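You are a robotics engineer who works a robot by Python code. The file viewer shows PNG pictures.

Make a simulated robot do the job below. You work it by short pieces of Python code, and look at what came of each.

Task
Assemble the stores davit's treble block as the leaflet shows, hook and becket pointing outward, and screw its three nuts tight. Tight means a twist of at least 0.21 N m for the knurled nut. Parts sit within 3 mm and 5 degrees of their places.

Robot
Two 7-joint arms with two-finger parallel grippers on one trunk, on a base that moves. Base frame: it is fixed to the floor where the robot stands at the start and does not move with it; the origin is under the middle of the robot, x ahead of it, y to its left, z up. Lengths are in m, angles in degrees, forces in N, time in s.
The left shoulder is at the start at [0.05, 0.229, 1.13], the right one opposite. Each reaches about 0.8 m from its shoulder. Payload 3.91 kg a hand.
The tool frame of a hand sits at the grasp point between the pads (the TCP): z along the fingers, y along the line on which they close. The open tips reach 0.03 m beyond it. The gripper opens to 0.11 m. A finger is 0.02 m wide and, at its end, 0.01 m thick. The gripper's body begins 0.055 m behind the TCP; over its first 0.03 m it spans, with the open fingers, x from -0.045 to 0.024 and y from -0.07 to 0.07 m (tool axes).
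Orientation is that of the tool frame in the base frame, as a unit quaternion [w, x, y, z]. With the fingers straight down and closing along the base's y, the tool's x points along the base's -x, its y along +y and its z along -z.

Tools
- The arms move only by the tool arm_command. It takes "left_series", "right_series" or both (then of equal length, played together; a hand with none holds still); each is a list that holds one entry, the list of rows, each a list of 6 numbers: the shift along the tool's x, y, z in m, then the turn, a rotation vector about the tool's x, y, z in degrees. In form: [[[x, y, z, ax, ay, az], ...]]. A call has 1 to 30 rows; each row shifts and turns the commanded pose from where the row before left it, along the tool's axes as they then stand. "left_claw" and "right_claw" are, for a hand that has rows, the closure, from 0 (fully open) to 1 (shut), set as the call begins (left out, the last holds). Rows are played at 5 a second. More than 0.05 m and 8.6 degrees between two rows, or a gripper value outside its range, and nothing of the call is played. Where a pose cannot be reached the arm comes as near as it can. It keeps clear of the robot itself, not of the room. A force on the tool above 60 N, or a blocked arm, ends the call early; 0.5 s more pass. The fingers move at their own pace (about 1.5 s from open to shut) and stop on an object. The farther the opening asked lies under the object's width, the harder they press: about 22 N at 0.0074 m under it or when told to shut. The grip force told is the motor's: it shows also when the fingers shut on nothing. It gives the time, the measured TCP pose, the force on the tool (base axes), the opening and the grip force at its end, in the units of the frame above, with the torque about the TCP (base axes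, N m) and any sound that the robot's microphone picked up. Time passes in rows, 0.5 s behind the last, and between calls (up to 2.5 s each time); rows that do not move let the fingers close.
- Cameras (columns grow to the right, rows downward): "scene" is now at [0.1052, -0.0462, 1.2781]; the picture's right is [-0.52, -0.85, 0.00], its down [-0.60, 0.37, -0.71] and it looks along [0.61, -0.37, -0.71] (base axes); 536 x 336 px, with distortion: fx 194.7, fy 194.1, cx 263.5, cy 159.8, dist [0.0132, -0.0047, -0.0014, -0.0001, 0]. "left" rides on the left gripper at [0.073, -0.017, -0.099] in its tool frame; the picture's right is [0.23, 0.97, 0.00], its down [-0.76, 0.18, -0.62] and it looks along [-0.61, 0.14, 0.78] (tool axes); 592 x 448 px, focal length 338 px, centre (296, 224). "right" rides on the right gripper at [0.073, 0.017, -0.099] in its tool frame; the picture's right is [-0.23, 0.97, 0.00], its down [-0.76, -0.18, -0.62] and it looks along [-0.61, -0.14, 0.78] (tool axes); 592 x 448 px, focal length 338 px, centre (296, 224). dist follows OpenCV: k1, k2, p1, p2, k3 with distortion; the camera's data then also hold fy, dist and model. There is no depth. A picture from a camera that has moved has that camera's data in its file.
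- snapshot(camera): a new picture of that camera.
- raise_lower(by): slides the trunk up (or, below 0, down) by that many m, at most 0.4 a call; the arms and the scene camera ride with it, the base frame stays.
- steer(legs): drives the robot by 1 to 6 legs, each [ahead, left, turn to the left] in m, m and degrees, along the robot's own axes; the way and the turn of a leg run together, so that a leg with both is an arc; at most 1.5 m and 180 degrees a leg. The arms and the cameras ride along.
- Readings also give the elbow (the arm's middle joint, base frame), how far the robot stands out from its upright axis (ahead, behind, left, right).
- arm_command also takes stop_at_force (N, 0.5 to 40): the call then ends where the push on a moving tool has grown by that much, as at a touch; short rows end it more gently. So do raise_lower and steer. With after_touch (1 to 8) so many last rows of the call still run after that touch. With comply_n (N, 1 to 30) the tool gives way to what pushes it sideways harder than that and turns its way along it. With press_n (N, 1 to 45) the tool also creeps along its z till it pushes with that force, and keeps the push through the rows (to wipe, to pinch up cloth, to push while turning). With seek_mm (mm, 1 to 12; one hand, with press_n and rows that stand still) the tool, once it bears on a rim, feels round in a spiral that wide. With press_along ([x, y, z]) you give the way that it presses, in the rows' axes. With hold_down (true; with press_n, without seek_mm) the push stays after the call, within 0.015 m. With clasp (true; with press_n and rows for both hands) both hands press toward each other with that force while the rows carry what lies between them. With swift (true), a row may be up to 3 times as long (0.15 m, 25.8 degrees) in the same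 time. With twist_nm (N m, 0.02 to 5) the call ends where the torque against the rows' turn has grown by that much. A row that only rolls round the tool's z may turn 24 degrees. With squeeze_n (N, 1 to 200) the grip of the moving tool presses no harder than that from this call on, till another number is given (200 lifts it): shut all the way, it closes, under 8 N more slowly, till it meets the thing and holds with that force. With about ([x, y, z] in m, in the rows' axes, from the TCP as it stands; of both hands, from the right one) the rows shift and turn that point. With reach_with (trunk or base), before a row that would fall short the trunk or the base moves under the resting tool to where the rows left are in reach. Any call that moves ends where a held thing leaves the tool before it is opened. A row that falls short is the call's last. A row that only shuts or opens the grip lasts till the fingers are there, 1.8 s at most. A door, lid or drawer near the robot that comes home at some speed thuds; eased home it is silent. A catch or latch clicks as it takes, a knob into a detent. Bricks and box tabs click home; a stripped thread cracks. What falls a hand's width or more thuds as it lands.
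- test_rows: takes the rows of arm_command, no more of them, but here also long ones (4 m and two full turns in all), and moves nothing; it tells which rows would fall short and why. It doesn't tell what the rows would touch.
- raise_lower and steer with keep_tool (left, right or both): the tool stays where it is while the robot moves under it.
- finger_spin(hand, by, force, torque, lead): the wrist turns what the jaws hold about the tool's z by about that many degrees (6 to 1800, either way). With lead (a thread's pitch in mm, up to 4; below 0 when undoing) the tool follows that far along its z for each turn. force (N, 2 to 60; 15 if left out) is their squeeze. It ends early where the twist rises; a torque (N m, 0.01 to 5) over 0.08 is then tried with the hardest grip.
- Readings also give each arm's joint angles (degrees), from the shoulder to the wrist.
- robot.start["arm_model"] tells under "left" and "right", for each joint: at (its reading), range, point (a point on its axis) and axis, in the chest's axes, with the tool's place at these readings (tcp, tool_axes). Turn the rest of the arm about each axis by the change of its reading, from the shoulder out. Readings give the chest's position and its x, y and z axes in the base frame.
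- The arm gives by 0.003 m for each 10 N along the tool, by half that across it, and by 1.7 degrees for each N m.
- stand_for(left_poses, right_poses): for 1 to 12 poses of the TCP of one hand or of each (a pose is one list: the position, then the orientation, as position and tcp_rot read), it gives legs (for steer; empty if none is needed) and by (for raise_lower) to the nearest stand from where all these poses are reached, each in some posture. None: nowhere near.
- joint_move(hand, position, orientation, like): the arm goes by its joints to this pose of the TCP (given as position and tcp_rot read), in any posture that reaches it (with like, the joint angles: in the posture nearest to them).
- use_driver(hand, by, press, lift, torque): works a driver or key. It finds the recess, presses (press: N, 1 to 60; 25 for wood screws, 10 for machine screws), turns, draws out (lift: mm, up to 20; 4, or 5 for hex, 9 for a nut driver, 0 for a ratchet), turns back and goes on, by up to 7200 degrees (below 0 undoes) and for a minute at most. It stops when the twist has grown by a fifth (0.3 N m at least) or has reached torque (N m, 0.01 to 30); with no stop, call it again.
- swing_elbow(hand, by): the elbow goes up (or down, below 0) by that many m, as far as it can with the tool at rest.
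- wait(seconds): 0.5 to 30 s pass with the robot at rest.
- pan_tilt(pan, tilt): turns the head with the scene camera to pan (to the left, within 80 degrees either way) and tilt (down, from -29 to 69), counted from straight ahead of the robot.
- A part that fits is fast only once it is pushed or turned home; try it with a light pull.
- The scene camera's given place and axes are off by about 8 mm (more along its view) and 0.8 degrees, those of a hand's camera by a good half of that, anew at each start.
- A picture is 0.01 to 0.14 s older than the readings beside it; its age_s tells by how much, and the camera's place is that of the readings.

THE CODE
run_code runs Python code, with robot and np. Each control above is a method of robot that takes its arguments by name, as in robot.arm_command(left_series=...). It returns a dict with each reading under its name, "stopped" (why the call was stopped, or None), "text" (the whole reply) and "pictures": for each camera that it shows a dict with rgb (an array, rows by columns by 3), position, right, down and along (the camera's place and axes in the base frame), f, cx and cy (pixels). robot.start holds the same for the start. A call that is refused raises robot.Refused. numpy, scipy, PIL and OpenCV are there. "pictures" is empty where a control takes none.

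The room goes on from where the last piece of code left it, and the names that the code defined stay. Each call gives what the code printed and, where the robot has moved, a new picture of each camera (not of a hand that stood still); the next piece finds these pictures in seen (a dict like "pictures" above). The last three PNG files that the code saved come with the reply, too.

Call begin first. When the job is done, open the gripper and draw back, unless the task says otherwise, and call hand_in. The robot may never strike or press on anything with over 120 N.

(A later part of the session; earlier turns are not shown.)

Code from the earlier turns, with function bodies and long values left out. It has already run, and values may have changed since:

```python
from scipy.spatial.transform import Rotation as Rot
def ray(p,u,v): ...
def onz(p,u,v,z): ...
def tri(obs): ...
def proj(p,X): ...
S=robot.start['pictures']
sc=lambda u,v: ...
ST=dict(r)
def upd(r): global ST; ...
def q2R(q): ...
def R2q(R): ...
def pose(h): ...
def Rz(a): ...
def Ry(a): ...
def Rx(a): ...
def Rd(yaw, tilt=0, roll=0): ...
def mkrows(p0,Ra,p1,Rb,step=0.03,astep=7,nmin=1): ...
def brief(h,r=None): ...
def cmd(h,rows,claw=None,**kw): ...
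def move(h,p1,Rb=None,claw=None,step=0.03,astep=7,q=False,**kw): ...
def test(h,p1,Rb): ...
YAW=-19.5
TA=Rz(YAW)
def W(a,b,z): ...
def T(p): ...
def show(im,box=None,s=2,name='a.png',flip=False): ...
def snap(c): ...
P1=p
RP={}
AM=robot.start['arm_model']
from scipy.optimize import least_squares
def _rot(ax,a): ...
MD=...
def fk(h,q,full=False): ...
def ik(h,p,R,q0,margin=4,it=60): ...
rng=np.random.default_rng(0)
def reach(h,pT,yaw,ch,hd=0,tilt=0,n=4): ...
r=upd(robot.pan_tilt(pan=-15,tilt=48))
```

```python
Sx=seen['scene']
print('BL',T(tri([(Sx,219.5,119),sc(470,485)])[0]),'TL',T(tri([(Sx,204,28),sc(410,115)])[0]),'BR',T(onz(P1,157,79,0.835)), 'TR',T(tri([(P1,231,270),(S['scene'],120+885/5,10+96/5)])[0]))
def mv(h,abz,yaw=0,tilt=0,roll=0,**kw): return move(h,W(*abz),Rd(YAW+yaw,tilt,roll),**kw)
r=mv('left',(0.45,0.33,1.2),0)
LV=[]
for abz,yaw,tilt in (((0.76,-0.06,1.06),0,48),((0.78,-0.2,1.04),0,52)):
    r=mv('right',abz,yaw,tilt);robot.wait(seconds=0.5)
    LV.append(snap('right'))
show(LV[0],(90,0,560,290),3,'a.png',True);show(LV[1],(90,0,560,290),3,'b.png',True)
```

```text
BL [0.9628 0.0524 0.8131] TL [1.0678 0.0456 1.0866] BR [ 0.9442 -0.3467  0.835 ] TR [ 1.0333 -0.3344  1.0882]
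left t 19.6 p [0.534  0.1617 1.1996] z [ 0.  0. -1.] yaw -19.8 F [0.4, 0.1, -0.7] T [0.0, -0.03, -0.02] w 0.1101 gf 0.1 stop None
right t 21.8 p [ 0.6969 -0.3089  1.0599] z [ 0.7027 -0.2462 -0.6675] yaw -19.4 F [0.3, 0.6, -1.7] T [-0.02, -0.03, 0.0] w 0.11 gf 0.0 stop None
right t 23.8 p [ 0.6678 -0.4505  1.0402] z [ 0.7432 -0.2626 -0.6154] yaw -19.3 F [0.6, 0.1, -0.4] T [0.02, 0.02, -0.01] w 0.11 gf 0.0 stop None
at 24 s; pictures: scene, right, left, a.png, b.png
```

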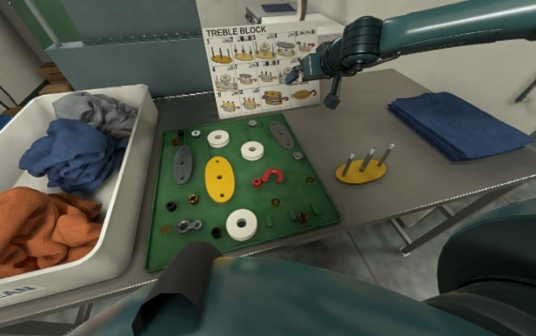

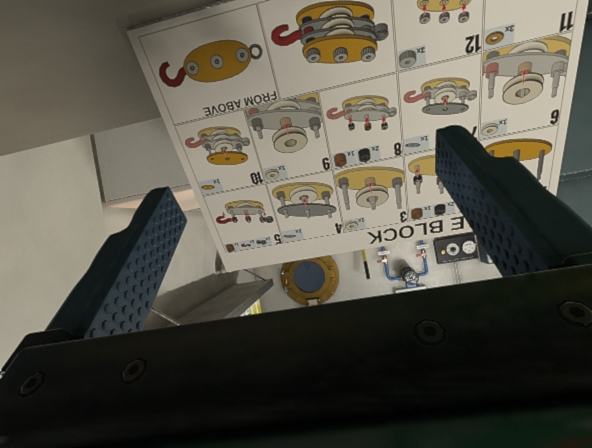

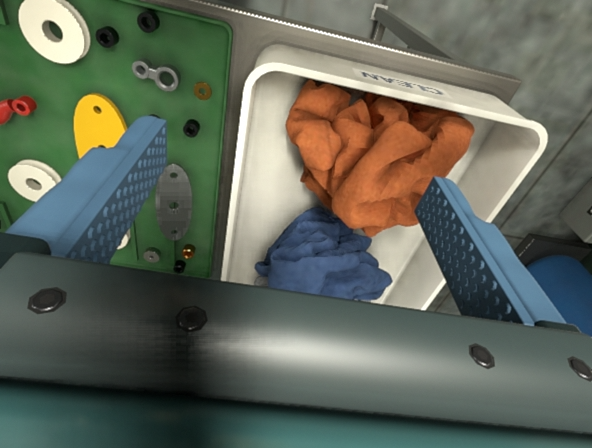

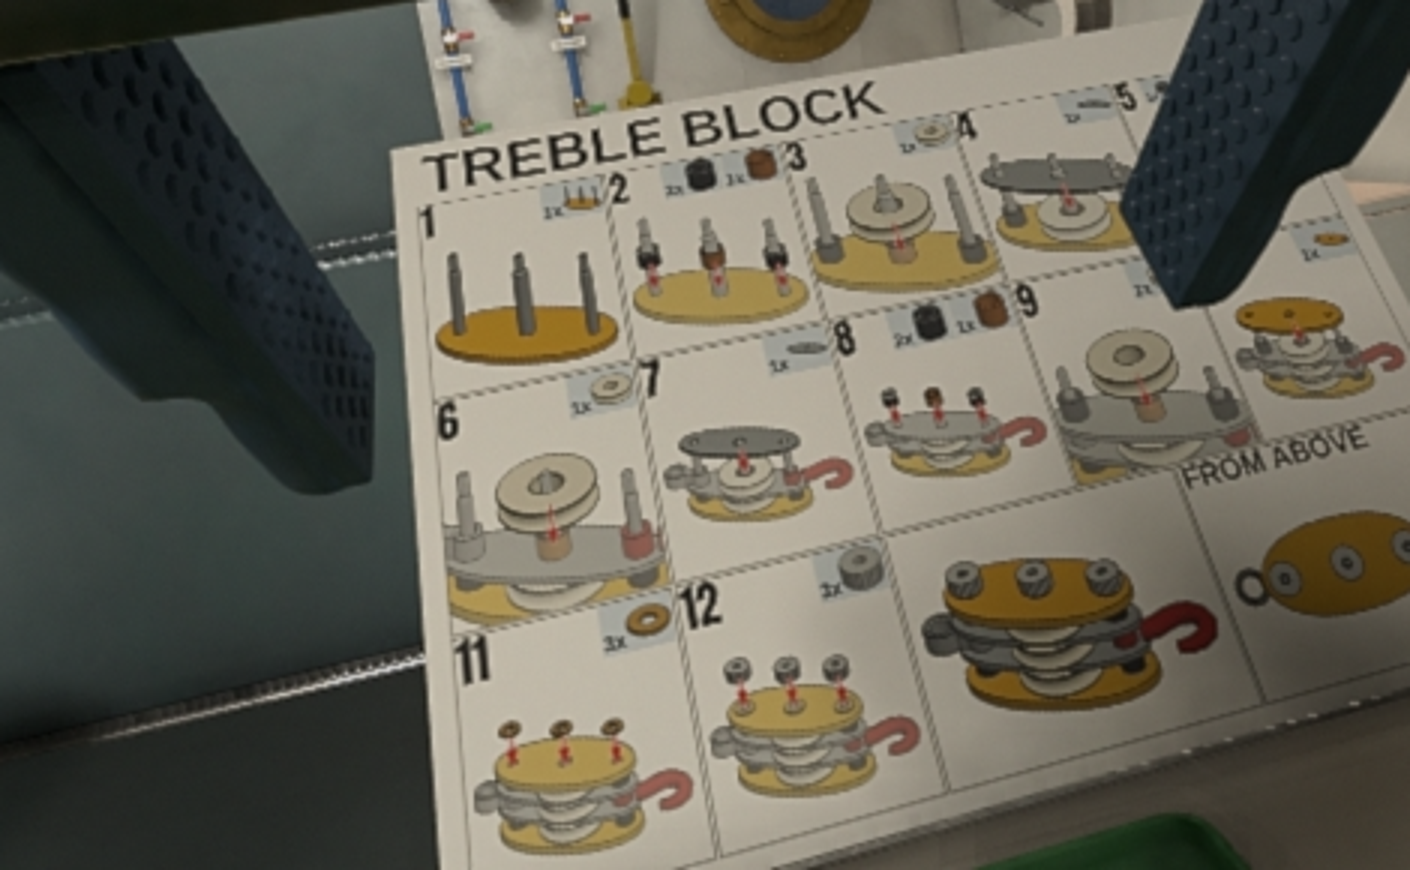

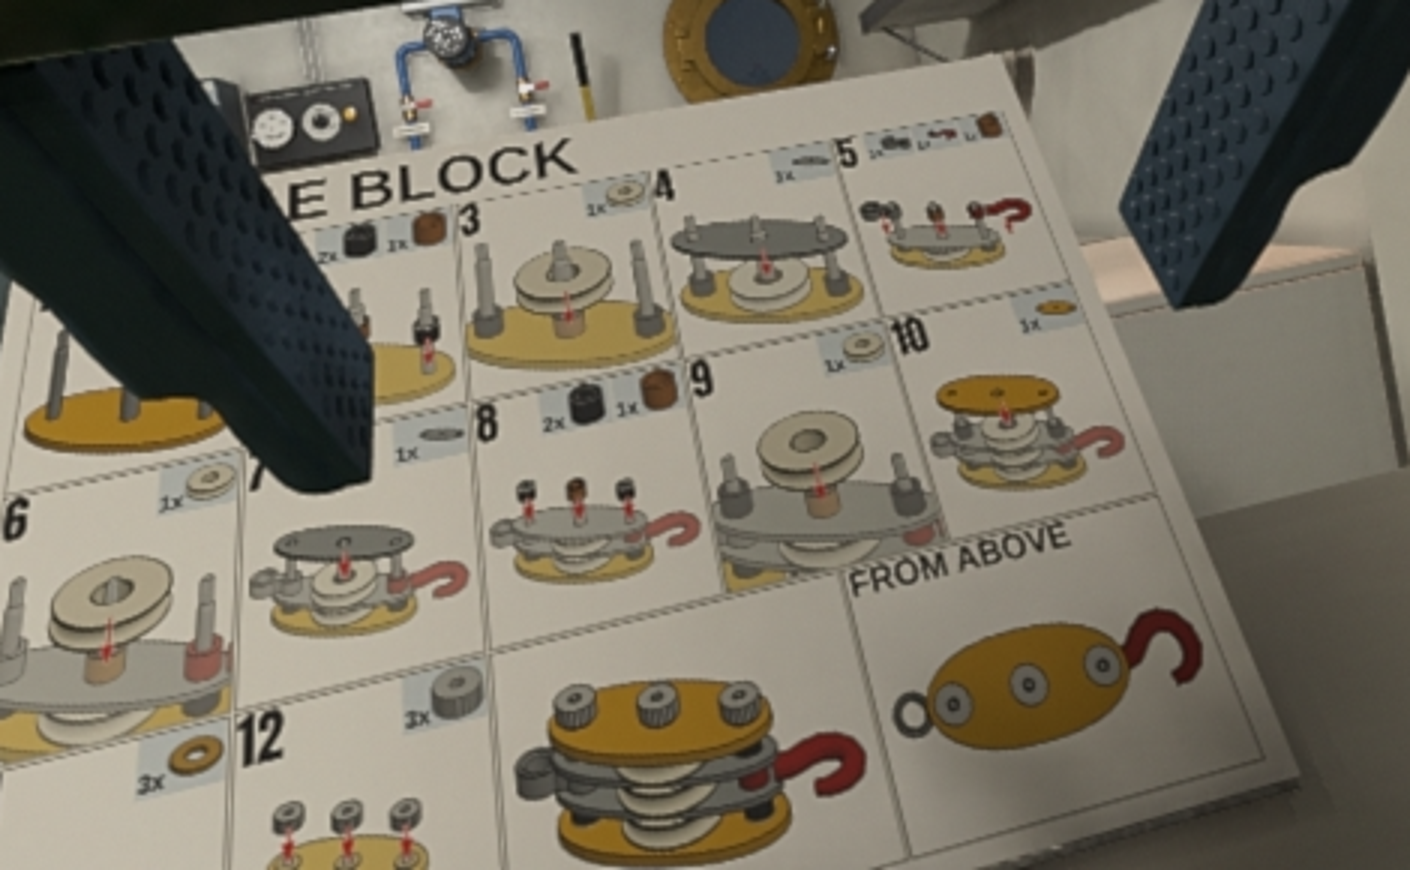

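```python
def view(h='right',w=0.6):
    upd(robot.wait(seconds=w));p=snap(h);p['tp'],p['tR']=pose(h);p['h']=h;p['q']=ST[h+'_joint angles'];return p
def sheet(ps,name='a.png',cols=2,s=1,box=None):
    ims=[(p['rgb'] if isinstance(p,dict) else p) for p in ps]
    if box: ims=[i[box[1]:box[3],box[0]:box[2]] for i in ims]
    while len(ims)%cols:ims.append(np.zeros_like(ims[0]))
    show(np.vstack([np.hstack(ims[i:i+cols]) for i in range(0,len(ims),cols)]),s=s,name=name)
V=[]
for abz,yaw,tilt in (((0.70,-0.1,1.0),0,0),((0.62,0.0,0.98),0,0),((0.52,0.0,0.98),0,0),((0.56,-0.05,0.97),45,0),((0.58,-0.05,0.97),90,0),((0.66,-0.08,0.98),90,-15)):
    r=mv('right',abz,yaw,tilt);V.append(view());print(ST['right_joint angles'])
sheet(V,cols=3)
```

```text
right t 26.3 p [ 0.6269 -0.3264  1.0004] z [-0.0009  0.0063 -1.    ] yaw -19.7 F [0.7, 0.0, 0.0] T [0.01, -0.04, 0.0] w 0.11 gf 0.0 stop None
[-63.1, 146.9, 61.8, 90.3, -67.0, 78.1, -130.4]
right t 27.6 p [ 0.6147 -0.2955  0.9958] z [ 0.0003  0.002  -1.    ] yaw -19.7 F [0.1, 0.5, -0.1] T [-0.01, 0.03, -0.01] w 0.11 gf 0.1 stop None
[-66.7, 146.8, 68.0, 95.2, -71.0, 79.9, -123.1]
right t 29.7 p [ 0.5233 -0.2106  0.9828] z [ 0.0076  0.0088 -0.9999] yaw -19.8 F [0.3, 1.0, 0.0] T [-0.02, 0.02, -0.01] w 0.11 gf 0.0 stop None
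[-65.7, 146.7, 72.2, 119.1, -74.1, 76.5, -98.8]
right t 32.0 p [ 0.5109 -0.234   0.9709] z [-0.0028  0.0035 -1.    ] yaw 25.7 F [-0.2, -0.2, -0.7] T [0.0, 0.02, 0.0] w 0.11 gf 0.0 stop None
[-61.4, 143.7, 64.7, 122.0, -73.8, 72.2, -146.8]
right t 33.8 p [ 0.5208 -0.2369  0.9695] z [ 0.0017 -0.0036 -1.    ] yaw 51.3 F [-0.4, 0.0, -0.5] T [0.0, -0.01, 0.0] w 0.11 gf 0.1 stop None
[-66.2, 142.8, 69.2, 120.2, -76.6, 75.8, -172.6]
right t 34.6 p [ 0.5207 -0.2368  0.9697] z [ 0.0035 -0.0072 -1.    ] yaw 51.1 F [0.5, 0.5, -0.2] T [-0.02, -0.03, 0.03] w 0.11 gf 0.1 stop None
[-66.2, 142.8, 69.2, 120.2, -76.6, 75.8, -172.5]
at 35 s; pictures: scene, right, a.png
```

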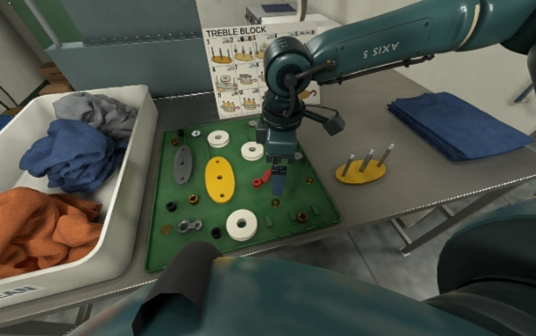

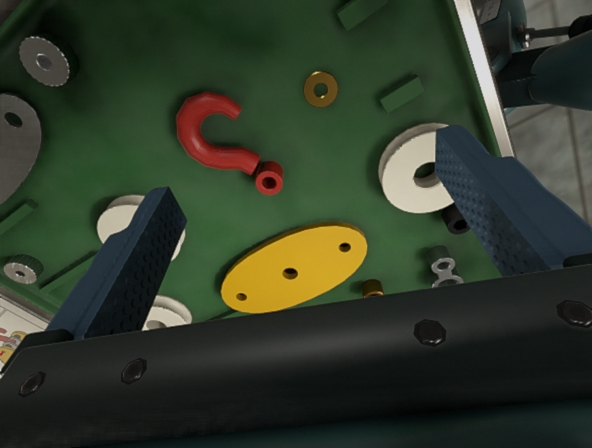

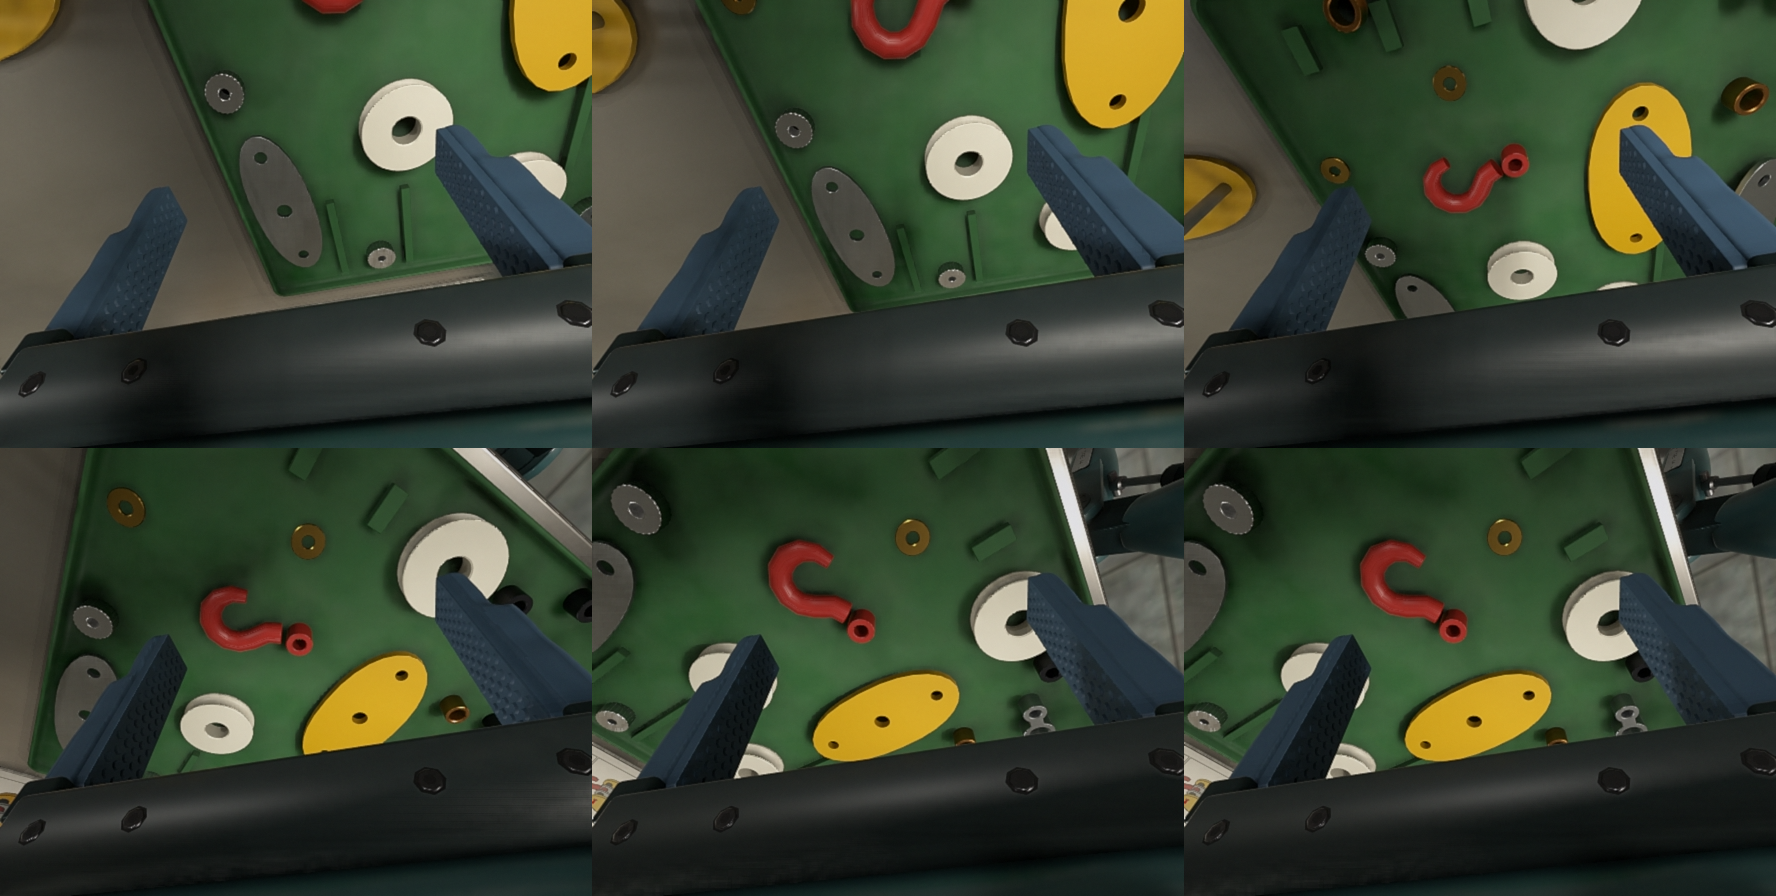

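```python
print(r['text'][-600:])
def sols(h,pT,yaw,ch,tilt=0,hd=0,n=25,roll=0):
    pc=Rz(-hd)@(np.array(pT)-ch);R=Rd(yaw-hd,tilt,roll);out=[];rg=MD[h]['rg']
    for i in range(n):
        q,ok=ik(h,pc,R,rng.uniform(rg[:,0],rg[:,1])*0.8,it=50,margin=2)
        if ok:
            mg=np.minimum(q-rg[:,0],rg[:,1]-q).min();el=fk(h,q,True)[2][3]
            out.append((round(mg,1),np.round(q),np.round(el+ch,2)))
    out.sort(key=lambda x:-x[0]);return out
for cz in (1.13,1.25):
  ch=np.array([0.198,0.07,cz])
  for pT,yaw in (([0.57,-0.31,0.92],-90),([0.57,-0.31,0.92],90),([0.5,0.1,0.87],0),([0.75,-0.1,0.87],0)):
    print(cz,pT,yaw)
    for s in sols('right',pT,yaw,ch)[:5]:print('   ',*s)
```

```text
ght_joint angles: [-66.2, 142.8, 69.2, 120.2, -76.6, 75.8, -172.5]
right_elbow: [0.3477, -0.4768, 1.2293]
right hand out of reach, approached as far as the arm can: row 1 (row 1: joint 1, 7 at its end (1 is at the shoulder); short by 0.024 m and 6.0 degrees)
right joints allow a turn about the tool's z of: [340.0, 0.0]
trunk travel left (down, up): [-0.35, 0.153]
robot x, y, heading: [0.2098, -0.0013, -19.3]
stands out: [0.44, 0.295, 0.565, 0.468]
chest position: [0.2129, -0.0007, 1.1311]
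chest axes: [[0.9434, -0.3316, 0.0], [0.3316, 0.9434, 0.0], [0.0, 0.0, 1.0]]
head pan, tilt: [-15.0, 48.1]
1.13 [0.57, -0.31, 0.92] -90
    26.5 [ 77.  82. -79. 116.  87. -89. 124.] [ 0.31 -0.46  1.12]
    24.7 [-41. 104.  31. 116.  95. -75. 124.] [ 0.32 -0.46  1.18]
    23.2 [ 57.  81. -58. 116. -95.  92. -56.] [ 0.31 -0.46  1.1 ]
    21.3 [ 49.  79. -48. 116. -96.  94. -56.] [ 0.31 -0.46  1.09]
    14.9 [-51. 101.  43. 116.  93. -79. 124.] [ 0.32 -0.46  1.17]
1.13 [0.57, -0.31, 0.92] 90
    27.8 [ 87.  82. -91. 116. -92.  87. 124.] [ 0.31 -0.46  1.13]
    27.7 [  98.   82. -102.  116.   89.  -85.  -55.] [ 0.31 -0.46  1.13]
    26.0 [ 74.  82. -76. 116.  87. -89. -56.] [ 0.31 -0.46  1.12]
    25.9 [ 72.  82. -75. 116. -93.  89. 124.] [ 0.31 -0.46  1.12]
    18.9 [ 40.  78. -39. 116.  83. -96. -56.] [ 0.31 -0.46  1.08]
1.13 [0.5, 0.1, 0.87] 0
    30.5 [  91.    9. -104.  113.   85.  -77.  105.] [ 0.56 -0.19  1.13]
    27.9 [ 81.  10. -96. 113.  79. -87. 104.] [ 0.55 -0.2   1.08]
    22.9 [ 112.   -0. -121.  113.  -80.   54.  -76.] [ 0.54 -0.14  1.23]
    16.6 [  69.   11.  -86.  113. -109.   98.  -79.] [ 0.54 -0.2   1.02]
1.13 [0.75, -0.1, 0.87] 0
    36.9 [  90.   29. -104.   74.  -86.   77. -135.] [ 0.53 -0.29  1.13]
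    35.8 [  88.   29. -100.   74.  -89.   79. -135.] [ 0.53 -0.29  1.12]
    34.9 [ 87.  30. -98.  74.  90. -80.  45.] [ 0.53 -0.29  1.11]
    24.3 [  75.   29.  -78.   74. -104.   91. -136.] [ 0.52 -0.29  1.06]
    20.6 [ 71.  28. -71.  74.  71. -94.  43.] [ 0.52 -0.29  1.04]
1.25 [0.57, -0.31, 0.92] -90
    33.9 [ 62.  77. -85. 110.  76. -72. 125.] [ 0.33 -0.46  1.21]
    33.9 [  86.   76. -112.  110.   79.  -66.  126.] [ 0.34 -0.46  1.24]
    33.9 [  40.   75.  -60.  110. -107.   77.  -57.] [ 0.32 -0.45  1.18]
    32.5 [  25.   72.  -40.  110. -111.   82.  -58.] [ 0.31 -0.45  1.16]
    21.6 [  10.   61.  -19.  110. -119.   93.  -63.] [ 0.29 -0.43  1.1 ]
1.25 [0.57, -0.31, 0.92] 90
    33.9 [  51.   77.  -73.  110. -105.   74.  124.] [ 0.32 -0.46  1.2 ]
    22.4 [ 11.  62. -20. 110.  62. -93. -63.] [ 0.29 -0.43  1.11]
    14.5 [   6.   54.  -10.  110.   55. -100.  -68.] [ 0.29 -0.41  1.07]
    14.4 [   6.   53.   -9.  110.   55. -101.  -68.] [ 0.29 -0.41  1.07]
    13.4 [   6.   52.   -8.  110.   54. -102.  -69.] [ 0.29 -0.4   1.06]
1.25 [0.5, 0.1, 0.87] 0
    33.0 [  66.   10. -103.  104. -118.   80.  -81.] [ 0.53 -0.19  1.12]
    30.5 [  74.    7. -111.  104.   68.  -72.  103.] [ 0.54 -0.18  1.16]
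    29.5 [ 60.  11. -97. 104.  58. -85.  96.] [ 0.51 -0.2   1.09]
    28.2 [ 59.  11. -96. 104.  57. -87.  95.] [ 0.51 -0.2   1.09]
    25.1 [ 55.  11. -92. 104.  54. -90.  93.] [ 0.5  -0.2   1.07]
1.25 [0.75, -0.1, 0.87] 0
    41.7 [ 70.  25. -91.  63.  78. -73.  41.] [ 0.52 -0.27  1.15]
    38.8 [ 67.  25. -85.  63.  73. -76.  40.] [ 0.52 -0.27  1.14]
    31.2 [  65.   25.  -81.   63. -110.   78. -141.] [ 0.51 -0.27  1.13]
    31.0 [  64.   24.  -80.   63. -111.   78. -141.] [ 0.51 -0.27  1.13]
    21.7 [  49.   17.  -47.   63. -137.   92. -150.] [ 0.48 -0.24  1.06]
at 35 s; pictures: none, as the robot has not moved
```

```python
def chestT(): return T(ST['chest position'])
r=move('right',pose('right')[0]+[0,0,0.08],Rd(YAW+45))
r=upd(robot.raise_lower(by=0.06))
r=mv('right',(0.55,-0.2,1.14),30)
ss=sols('right',[0.55,-0.2,1.12],45,chestT(),n=50)
for s in ss[:8]:print(*s)
like=[s for s in ss if s[1][5]<0 and s[1][0]>30][0][1]
try:
    r=upd(robot.joint_move(hand='right',position=list(W(0.55,-0.2,1.12)),orientation=R2q(Rd(YAW+45)),like=list(like)))
    print(r['text'])
except robot.Refused as e: print('refused',e)
```

```text
right t 36.5 p [ 0.5209 -0.2355  1.0508] z [ 0.0013 -0.0058 -1.    ] yaw 25.9 F [0.4, -0.3, -1.4] T [-0.01, 0.01, -0.04] w 0.11 gf 0.0 stop None
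right t 39.5 p [ 0.4529 -0.3714  1.1391] z [ 0.004   0.0004 -1.    ] yaw 10.3 F [-0.1, -0.3, -0.2] T [-0.04, 0.01, 0.02] w 0.11 gf 0.1 stop None
21.2 [-44. 116.  61. 123. 113. -92.   9.] [ 0.36 -0.43  1.29]
21.2 [-31. 120.  47. 123. 117. -86.   6.] [ 0.35 -0.42  1.32]
21.2 [-29. 121.  43. 123. 118. -84.   5.] [ 0.34 -0.42  1.33]
21.1 [-22. 126.  34. 123. 122. -78.   2.] [ 0.33 -0.4   1.36]
21.1 [-23. 125.  36. 123. 121. -80.   2.] [ 0.34 -0.41  1.35]
15.2 [ 118.   67.  -97.  123.  109. -100.   12.] [ 0.37 -0.44  1.25]
13.0 [-15. 134.  23. 123. 128. -71.  -4.] [ 0.32 -0.38  1.4 ]
8.6 [-57. 113.  78. 123. 110. -98.  11.] [ 0.37 -0.44  1.26]
clock: 45.2
left_position: [0.5346, 0.1617, 1.2599]
left_tcp_rot: [0.0, 0.171, 0.985, 0.001]
left_wrist_force: [0.6, 0.7, -1.0]
left_ft_torque: [0.0, 0.03, 0.06]
left_grip_width: 0.1101
left_grip_force: 0.0
left_joint angles: [158.2, 63.6, -108.7, 122.2, -41.3, 110.5, -117.6]
left_elbow: [0.4835, 0.4322, 1.3304]
right_position: [0.451, -0.3715, 1.1185]
right_tcp_rot: [-0.002, -0.22, 0.976, -0.001]
right_wrist_force: [0.0, -0.4, -0.2]
right_ft_torque: [-0.02, -0.03, 0.0]
right_grip_width: 0.11
right_grip_force: 0.1
right_joint angles: [112.7, 67.3, -91.2, 122.9, 108.4, -101.8, 12.7]
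right_elbow: [0.21, -0.5379, 1.2419]
trunk travel left (down, up): [-0.41, 0.093]
robot x, y, heading: [0.2098, -0.0013, -19.3]
stands out: [0.408, 0.295, 0.565, 0.569]
chest position: [0.2106, -0.0006, 1.1898]
chest axes: [[0.9434, -0.3316, -0.0001], [0.3316, 0.9434, -0.0001], [0.0001, 0.0, 1.0]]
head pan, tilt: [-15.0, 48.1]
at 45 s; pictures: scene, right, left
```

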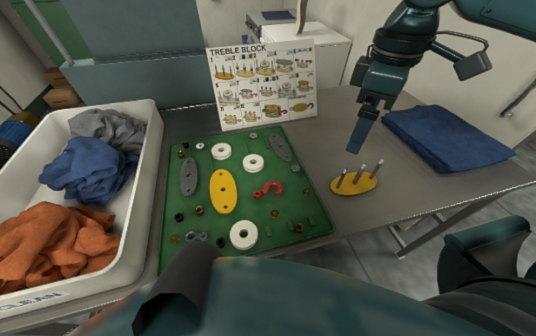

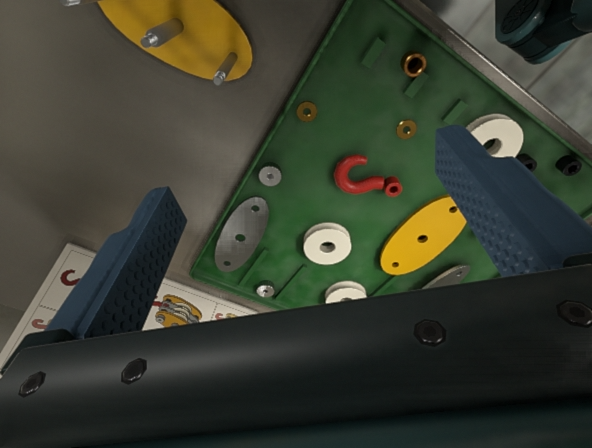

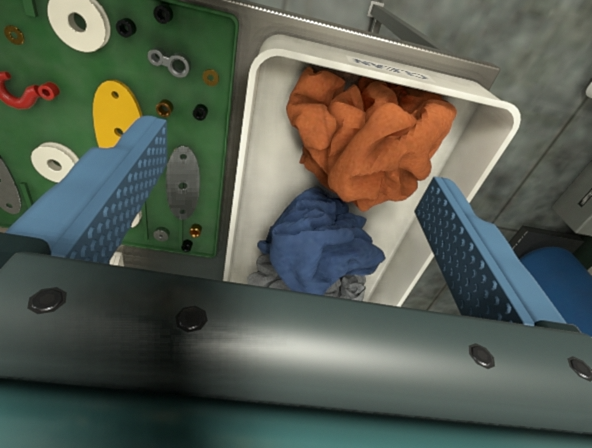

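```python
def brief(h,r=None):
    p,R=pose(h)
    t=[l for l in ST['text'].split('\n') if 'reach' in l or 'sound' in l or 'heard' in l]
    yaw=(np.degrees(np.arctan2(-R[0,1],R[1,1]))-YAW+180)%360-180
    print(h,'t',ST['clock'],'T',T(p),'z',np.round(T(R[:,2]),3),'yaw %.1f'%yaw,'F',ST[h+'_wrist_force'],'M',ST[h+'_ft_torque'],'w',ST[h+'_grip_width'],'gf',ST[h+'_grip_force'],'q',np.round(ST[h+'_joint angles']).astype(int),'stop',ST['stopped'],t if t else '')
V=V[:5]
for abz,yaw,tilt in (((0.60,-0.08,0.98),90,0),((0.68,-0.05,0.98),135,0),((0.70,-0.02,0.98),180,0),((0.62,0.03,0.98),90,-20),((0.56,0.08,0.97),0,-15),((0.58,0.06,0.97),-50,0),((0.62,0.02,0.98),-90,0)):
    if yaw==90 and tilt==-20: mv('right',abz,120)
    r=mv('right',abz,yaw,tilt);V.append(view())
sheet(V[5:],cols=3)
```

```text
right t 47.2 T [ 0.6007 -0.0784  0.9814] z [-0.001  0.006 -1.   ] yaw 90.3 F [0.0, 0.6, 0.6] M [0.02, -0.03, -0.02] w 0.11 gf 0.1 q [  96   43 -100  115   92  -82  -19] stop None 
right t 49.7 T [ 0.6808 -0.051   0.9806] z [-0.004 -0.001 -1.   ] yaw 135.2 F [0.0, 1.1, 0.1] M [0.03, 0.02, 0.02] w 0.11 gf 0.2 q [ 94  32 -99  94  94 -84 -74] stop None 
right t 52.0 T [ 0.7003 -0.0211  0.9796] z [ 0.005 -0.003 -1.   ] yaw -179.7 F [0.4, -0.6, -0.1] M [0.0, -0.02, -0.02] w 0.11 gf 0.0 q [  92   25  -97   87   92  -84 -119] stop None 
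right t 54.7 T [0.621  0.0313 0.981 ] z [-0.005 -0.002 -1.   ] yaw 119.6 F [0.2, -0.1, -0.1] M [0.01, -0.04, -0.01] w 0.11 gf 0.0 q [ 94  22 -98 101  92 -84 -41] stop None 
right t 56.4 T [0.6177 0.0304 0.9799] z [ 0.004 -0.34  -0.94 ] yaw 90.1 F [-0.5, 0.4, 0.0] M [0.01, 0.03, -0.04] w 0.11 gf 0.0 q [  97   10 -103   93   93  -97   -8] stop None 
right t 60.0 T [0.5603 0.08   0.9686] z [-0.257 -0.003 -0.966] yaw -0.4 F [0.2, -0.5, 0.8] M [0.01, 0.0, -0.04] w 0.11 gf 0.1 q [  92   13 -100   97  106  -82   82] stop None 
right t 62.6 T [0.5795 0.0595 0.9695] z [ 0.003  0.003 -1.   ] yaw -50.0 F [0.8, 0.8, 0.0] M [-0.03, 0.01, -0.01] w 0.11 gf 0.1 q [ 100   17 -106  107   95  -75  138] stop None 
right t 64.8 T [0.6223 0.0197 0.981 ] z [-0.002 -0.006 -1.   ] yaw -90.0 F [0.0, -0.1, 0.4] M [-0.03, 0.02, 0.04] w 0.11 gf 0.2 q [ 101   23 -107  102   98  -76  167] stop None
at 65 s; pictures: scene, right, a.png
```

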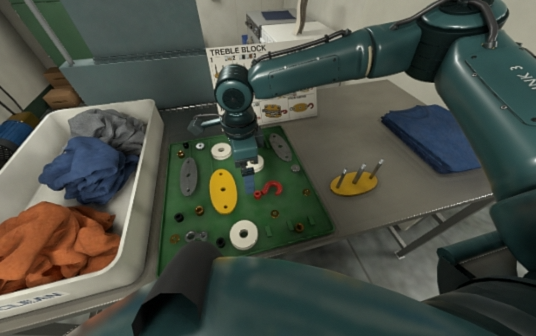

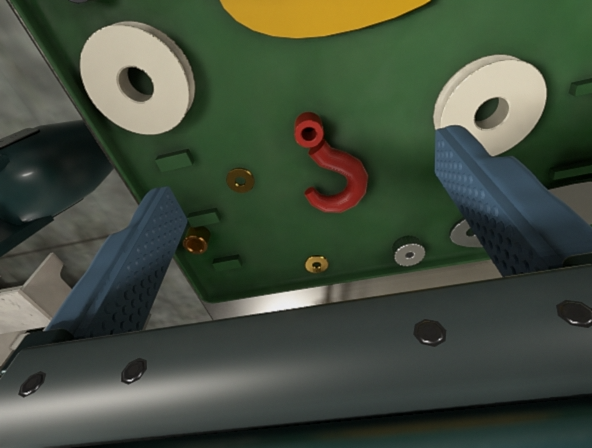

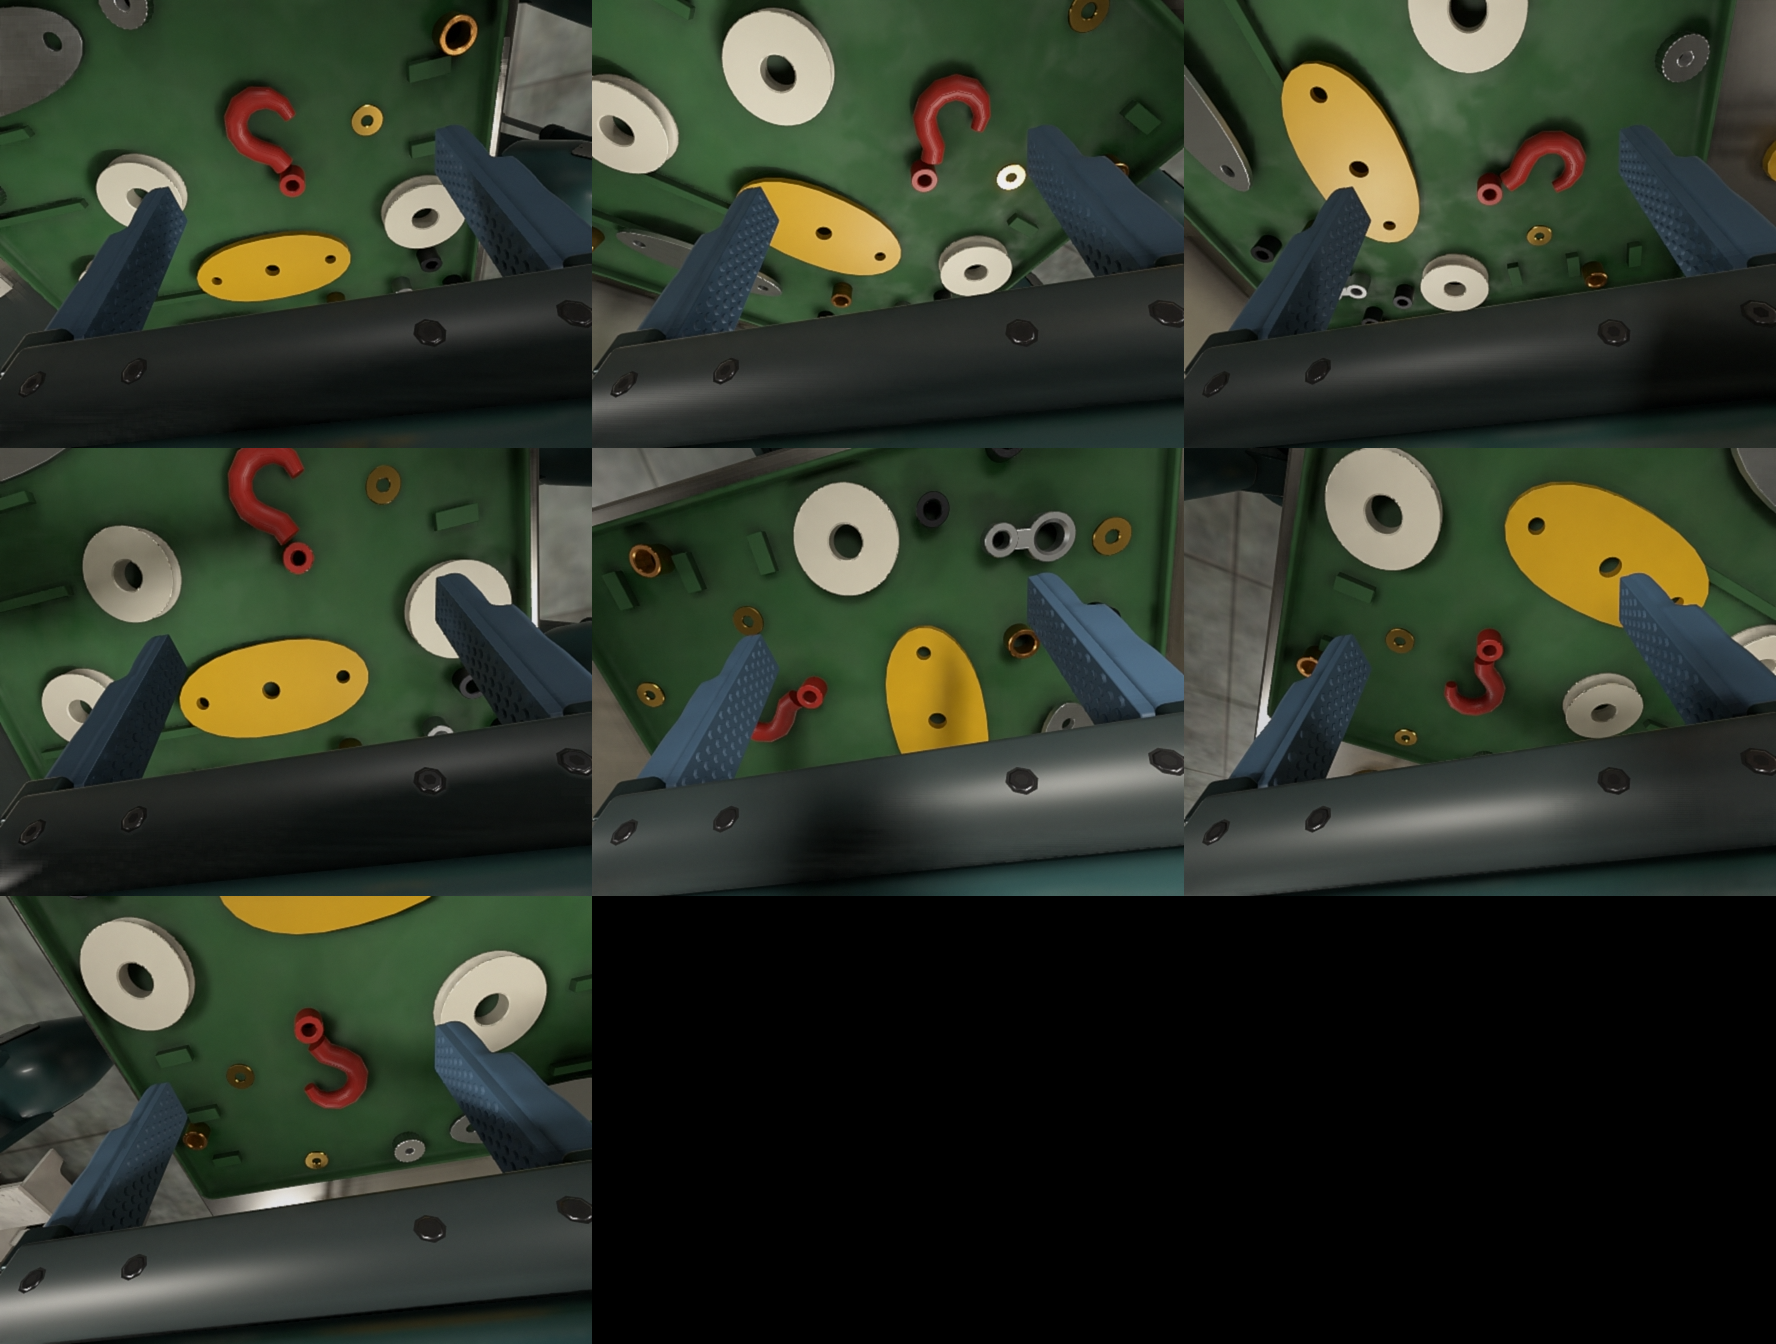

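```python
from scipy.ndimage import map_coordinates, gaussian_filter
clk={0:dict(sh2=(406,129),yF=(567,61),n1=(225,94)),
1:dict(sh2=(967,163),yF=(1117,101),yC=(1131,9),n1=(794,131)),
2:dict(sh2=(1521,276),yN=(1640,113),yF=(1636,237),hk=(1515,163),w2=(1449,83),w1=(1335,170),n1=(1380,256)),
3:dict(sh2=(216,729),yN=(401,675),yC=(359,718),hk=(299,644),w2=(308,541),w1=(126,508),n1=(92,622)),
4:dict(yN=(936,695),yC=(882,721),yF=(833,745),hk=(861,631),w2=(912,537),n1=(635,509)),
5:dict(yN=(330,259),yC=(272,270),yF=(217,281),hk=(292,186),w2=(367,120),sh1=(425,216)),
6:dict(yN=(880,256),yC=(824,233),hk=(924,180),w2=(1011,177),sh1=(975,272),sh2=(778,72)),
7:dict(yN=(1389,225),yC=(1359,169),yF=(1319,94),hk=(1489,194),w2=(1539,236),sh1=(1454,288),n1=(1685,59)),
8:dict(yN=(343,677),yC=(271,690),yF=(203,703),hk=(298,558),w2=(383,484),sh2=(128,574)),
9:dict(yN=(923,653),yC=(937,720),hk=(809,695),w2=(748,621),w1=(650,695),sh1=(846,542)),
10:dict(yN=(1536,525),yC=(1610,567),hk=(1490,650),w2=(1400,640),w1=(1406,737),sh1=(1384,511),sh2=(1603,713)),
11:dict(hk=(309,1029),w2=(240,1076),w1=(316,1160),sh1=(136,979),sh2=(491,1008),n1=(409,1151))}
OB=[(i,k,np.array([u%592,v%448],float)) for i in clk for k,(u,v) in clk[i].items()]
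CAL={'right':np.zeros(7),'left':np.zeros(7)}
def cam(p,c=None):
    if c is None:c=CAL[p['h']]
    Rc=Rot.from_matrix(np.array([p['right'],p['down'],p['along']]).T).as_matrix() if 'Rc' not in p else p['Rc']
    p['Rc']=Rc
    return TA.T@(p['position']+Rc@c[:3]),TA.T@Rc@Rot.from_rotvec(c[3:6]).as_matrix(),p['f']*(1+c[6])
def pj(p,X,c=None):
    o,R,f=cam(p,c);d=(np.asarray(X)-o)@R
    return d[...,:2]/d[...,2:]*f+[p['cx'],p['cy']]
def ry(p,uv,c=None):
    o,R,f=cam(p,c);uv=np.asarray(uv,float);d=np.concatenate([(uv-[p['cx'],p['cy']])/f,np.ones(uv.shape[:-1]+(1,))],-1)@R.T
    return o,d/np.linalg.norm(d,axis=-1,keepdims=True)
def bp(p,uv,z,c=None):
    o,d=ry(p,uv,c);return o+d*((z-o[2])/d[...,2:])
def tr(obs):
    A=np.zeros((3,3));b=np.zeros(3);R=[ry(*o) for o in obs]
    for o,d in R:
        M=np.eye(3)-np.outer(d,d);A+=M;b+=M@o
    X=np.linalg.solve(A,b);return X,np.round([np.linalg.norm(np.cross(X-o,d))*1000 for o,d in R],1)
def ba(VV,OB,h='right',free_f=False):
    names=sorted(set(o[1] for o in OB));X0=np.array([tr([(VV[i],uv) for i,k,uv in OB if k==n])[0] for n in names])
    def res(x):
        c=x[:7];X=x[7:].reshape(-1,3)
        return np.r_[np.concatenate([pj(VV[i],X[names.index(k)],c if VV[i]['h']==h else None)-uv for i,k,uv in OB]),c[6]*(30 if free_f else 1e5)]
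    s=least_squares(res,np.r_[CAL[h],X0.ravel()],loss='soft_l1',x_scale=0.001)
    e=res(s.x)[:-1].reshape(-1,2)
    print('rms',e.std(),'cal mm',s.x[:3]*1000,'deg',np.degrees(s.x[3:6]),'f',s.x[6])
    for i in sorted(set(o[0] for o in OB)):
        ee=e[[o[0]==i for o in OB]];print(i,np.round(ee.mean(0),2),np.round(ee.std(0),2),end=' | ')
    print()
    return s.x[:7],dict(zip(names,s.x[7:].reshape(-1,3)))
c,F=ba(V,OB);CAL['right']=c
for k in F:print(k,F[k])
```

```text
rms 0.8168457640943323 cal mm [-3.4232 -1.3917  6.6052] deg [ 0.5282  0.4158 -0.3434] f -7.300645096274274e-09
0 [ 0.65 -0.26] [0.13 0.76] | 1 [-0.37  0.06] [0.37 0.39] | 2 [ 0.6  -0.44] [0.56 0.43] | 3 [-0.15 -0.19] [0.64 0.28] | 4 [-0.15  1.53] [0.43 0.55] | 5 [ 0.11 -0.28] [0.35 0.8 ] | 6 [0.19 0.29] [0.41 0.31] | 7 [ 0.23 -0.77] [0.24 0.36] | 8 [-0.64  0.4 ] [0.38 0.59] | 9 [ 0.31 -0.23] [0.44 0.53] | 10 [-2.03  0.14] [0.49 0.83] | 11 [0.49 0.27] [0.27 0.36] | 
hk [ 0.6227 -0.0089  0.8389]
n1 [ 0.693  -0.1528  0.8353]
sh1 [0.5167 0.0502 0.8369]
sh2 [ 0.7514 -0.0233  0.836 ]
w1 [ 0.6022 -0.1549  0.8251]
w2 [ 0.5567 -0.0441  0.8239]
yC [0.6656 0.0873 0.8346]
yF [0.7248 0.088  0.8364]
yN [0.6063 0.0864 0.8323]
at 65 s; pictures: none, as the robot has not moved
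```

```python
def fimg(p):
    if 'fi' not in p: p['fi']=np.stack([gaussian_filter(p['rgb'][...,k].astype(float),0.6) for k in range(3)],-1)
    return p['fi']
def samp(p,uv):
    I=fimg(p);return np.stack([map_coordinates(I[...,k],[uv[...,1],uv[...,0]],order=1,mode='nearest') for k in range(3)],-1)
def circ(C,r,n=48,a0=0,a1=360,nrm=None):
    a=np.radians(np.linspace(a0,a1,n,endpoint=False));e=np.stack([np.cos(a),np.sin(a),0*a],-1)
    return np.asarray(C)+r*e,e
def edges(p,P,E,w=3,sign=0):
    uv=pj(p,P);tg=pj(p,P+1e-4*np.cross([0,0,1],E))-uv;n=np.stack([tg[:,1],-tg[:,0]],-1);n/=np.linalg.norm(n,axis=1,keepdims=True)
    n*=np.sign(((pj(p,P+1e-4*E)-uv)*n).sum(1))[:,None]
    s=np.arange(-w,w+.01,.2);Q=uv[:,None]+s[None,:,None]*n[:,None]
    d=samp(p,Q+.5*n[:,None])-samp(p,Q-.5*n[:,None])
    g=np.linalg.norm(d,axis=-1) if sign==0 else sign*d.sum(-1)/1.7
    g2=g*np.exp(-0.5*(s/(1.2*w))**2)
    j=g2.argmax(1);ar=np.arange(len(P));gm=g[ar,j]
    ok=(gm>5)&(j>0)&(j<len(s)-1)&(uv[:,0]>2)&(uv[:,0]<589)&(uv[:,1]>2)&(uv[:,1]<445)
    return Q[ar,j],ok,gm
def fitc(p,C,r,w=3,sign=0,fixr=False,arc=(0,360),it=3):
    C=np.array(C,float)
    for k in range(it):
        P,E=circ(C,r,64,*arc);Q,ok,g=edges(p,P,E,w if k==0 else min(w,2),sign)
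        if ok.sum()<12:return None
        X=bp(p,Q[ok],C[2])[:,:2]
        s=least_squares(lambda x:np.r_[(np.linalg.norm(X-x[:2],axis=1)-x[2])*1000,(x[2]-r)*(1e5 if fixr else 1)],[C[0],C[1],r],loss='cauchy',f_scale=0.25,x_scale=1e-3)
        C[:2]=s.x[:2];r=s.x[2]
    return C,r,float(np.mean(np.abs(s.fun[:-1])<0.4)*ok.mean())
rad=dict(hk=.0042,n1=.003,sh1=.0095,sh2=.0095,w1=.0115,w2=.0115,yC=.0052,yF=.0042,yN=.0042)
OB2=[];RR={k:[] for k in rad}
for i,k,uv in OB:
    o=fitc(V[i],bp(V[i],uv,F[k][2]),rad[k],2.5,sign=0 if k[0] in 'wn' else 1)
    if o and o[2]>0.55: OB2.append((i,k,pj(V[i],o[0])));RR[k].append(round(o[1]*1000,2))
print(len(OB),len(OB2),RR)
c,F=ba(V,OB2);CAL['right']=c
for k in F:print(k,F[k])
c2,F2=ba(V,OB2,free_f=True)
```

```text
71 68 {'hk': [np.float64(5.45), np.float64(5.27), np.float64(5.43), np.float64(5.4), np.float64(5.76), np.float64(5.68), np.float64(5.39), np.float64(5.35), np.float64(5.38), np.float64(5.39)], 'n1': [np.float64(3.94), np.float64(3.89), np.float64(3.58), np.float64(3.83), np.float64(4.01), np.float64(4.07), np.float64(3.68)], 'sh1': [np.float64(11.28), np.float64(11.5), np.float64(11.43), np.float64(9.94), np.float64(11.3)], 'sh2': [np.float64(11.4), np.float64(11.39), np.float64(11.36), np.float64(11.18), np.float64(9.81), np.float64(11.24), np.float64(11.77), np.float64(11.45)], 'w1': [np.float64(11.55), np.float64(11.4), np.float64(11.76), np.float64(11.68), np.float64(11.69)], 'w2': [np.float64(11.93), np.float64(11.64), np.float64(11.53), np.float64(11.66), np.float64(11.92), np.float64(11.84), np.float64(11.49), np.float64(11.84), np.float64(11.73), np.float64(12.02)], 'yC': [np.float64(7.57), np.float64(7.53), np.float64(7.61), np.float64(7.5), np.float64(7.53), np.float64(7.44), np.float64(7.51)], 'yF': [np.float64(5.7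), np.float64(5.69), np.float64(5.46), np.float64(5.6), np.float64(5.48), np.float64(5.54), np.float64(5.41)], 'yN': [np.float64(5.62), np.float64(5.56), np.float64(5.49), np.float64(5.53), np.float64(5.42), np.float64(5.36), np.float64(5.4), np.float64(5.46), np.float64(5.45)]}
rms 0.7193080182820071 cal mm [-3.4839 -1.3265  5.6093] deg [ 0.5008  0.4108 -0.2737] f -2.9810322751365864e-09
0 [ 0.78 -0.16] [0.44 0.18] | 1 [-0.91  0.36] [0.3  0.18] | 2 [ 0.55 -0.73] [0.51 0.23] | 3 [-0.31 -0.35] [0.68 0.37] | 4 [-0.24  1.57] [0.32 0.38] | 5 [ 0.31 -0.19] [0.18 0.15] | 6 [0.07 0.58] [0.32 0.51] | 7 [ 0.35 -0.61] [0.37 0.29] | 8 [-0.56  0.31] [0.4  0.38] | 9 [-0.05 -0.09] [0.54 0.33] | 10 [-1.55  0.1 ] [0.23 0.51] | 11 [0.53 0.14] [0.36 0.35] | 
hk [ 0.6228 -0.0091  0.8396]
n1 [ 0.693  -0.1534  0.8348]
sh1 [0.5166 0.0504 0.8385]
sh2 [ 0.7515 -0.0233  0.8371]
w1 [ 0.602  -0.1557  0.8254]
w2 [ 0.5568 -0.0441  0.8248]
yC [0.6659 0.0873 0.8349]
yF [0.7252 0.0882 0.8372]
yN [0.6063 0.0864 0.833 ]
rms 0.7177761984518186 cal mm [-3.4749 -1.2231  6.4585] deg [ 0.5269  0.4093 -0.2728] f -0.003262416474510476
0 [ 0.8  -0.17] [0.45 0.19] | 1 [-0.9   0.38] [0.33 0.19] | 2 [ 0.55 -0.72] [0.53 0.23] | 3 [-0.3  -0.36] [0.65 0.38] | 4 [-0.25  1.56] [0.32 0.37] | 5 [ 0.31 -0.18] [0.2  0.16] | 6 [0.07 0.59] [0.33 0.5 ] | 7 [ 0.36 -0.61] [0.35 0.28] | 8 [-0.55  0.3 ] [0.38 0.4 ] | 9 [-0.04 -0.08] [0.57 0.33] | 10 [-1.55  0.1 ] [0.24 0.51] | 11 [0.51 0.15] [0.38 0.35] |
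at 65 s; pictures: none, as the robot has not moved
```

```python
B=[]
r=mv('right',(0.58,-0.12,1.02),-20)
for abz,yaw,tilt in (((0.58,-0.27,1.01),-50,0),((0.54,-0.31,1.0),0,0),((0.50,-0.31,0.98),0,12),((0.57,-0.36,1.0),50,0),((0.59,-0.38,1.0),90,0),((0.66,-0.33,1.0),165,0)):
    r=mv('right',abz,yaw,tilt);B.append(view())
sheet(B,cols=3)
```

```text
right t 67.8 T [ 0.579  -0.1182  1.0195] z [ 0.  0. -1.] yaw -19.9 F [0.8, -0.2, -0.4] M [0.01, 0.01, -0.01] w 0.11 gf 0.0 q [ 105   52 -104  122   97  -83   88] stop None 
right t 69.4 T [ 0.579  -0.2713  1.0087] z [-0.002 -0.001 -1.   ] yaw -50.3 F [-0.3, -0.5, -0.2] M [-0.02, 0.01, 0.01] w 0.11 gf 0.1 q [ 106   76 -106  118   93  -87   92] stop None 
right t 72.0 T [ 0.54   -0.3094  1.0014] z [-0.002  0.002 -1.   ] yaw 0.2 F [0.0, -0.2, -0.2] M [0.0, -0.02, 0.0] w 0.11 gf 0.1 q [ 103   87 -104  122   90  -89   35] stop None 
right t 73.5 T [ 0.4997 -0.3108  0.9801] z [ 0.21  -0.002 -0.978] yaw -0.1 F [0.1, -0.1, 0.0] M [0.02, -0.02, 0.02] w 0.11 gf 0.0 q [ 103  103 -106  137   79  -80   35] stop None 
right t 76.2 T [ 0.5708 -0.3608  0.9992] z [ 0.002  0.001 -1.   ] yaw 50.4 F [0.0, -1.0, 0.4] M [0.01, 0.02, -0.03] w 0.11 gf 0.0 q [ 101   86 -101  111   91  -90  -26] stop None 
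right t 78.5 T [ 0.5901 -0.3783  1.0012] z [-0.003 -0.005 -1.   ] yaw 90.1 F [0.5, 0.7, -0.1] M [-0.03, -0.03, 0.0] w 0.11 gf 0.0 q [ 99  84 -98 104  91 -90 -70] stop None 
right t 81.8 T [ 0.6602 -0.3323  1.0007] z [-0.002  0.01  -1.   ] yaw 165.3 F [0.2, -0.4, 0.0] M [0.02, 0.01, 0.01] w 0.11 gf 0.1 q [ 102   68 -104   94   95  -87 -141] stop None
at 82 s; pictures: scene, right, a.png
```

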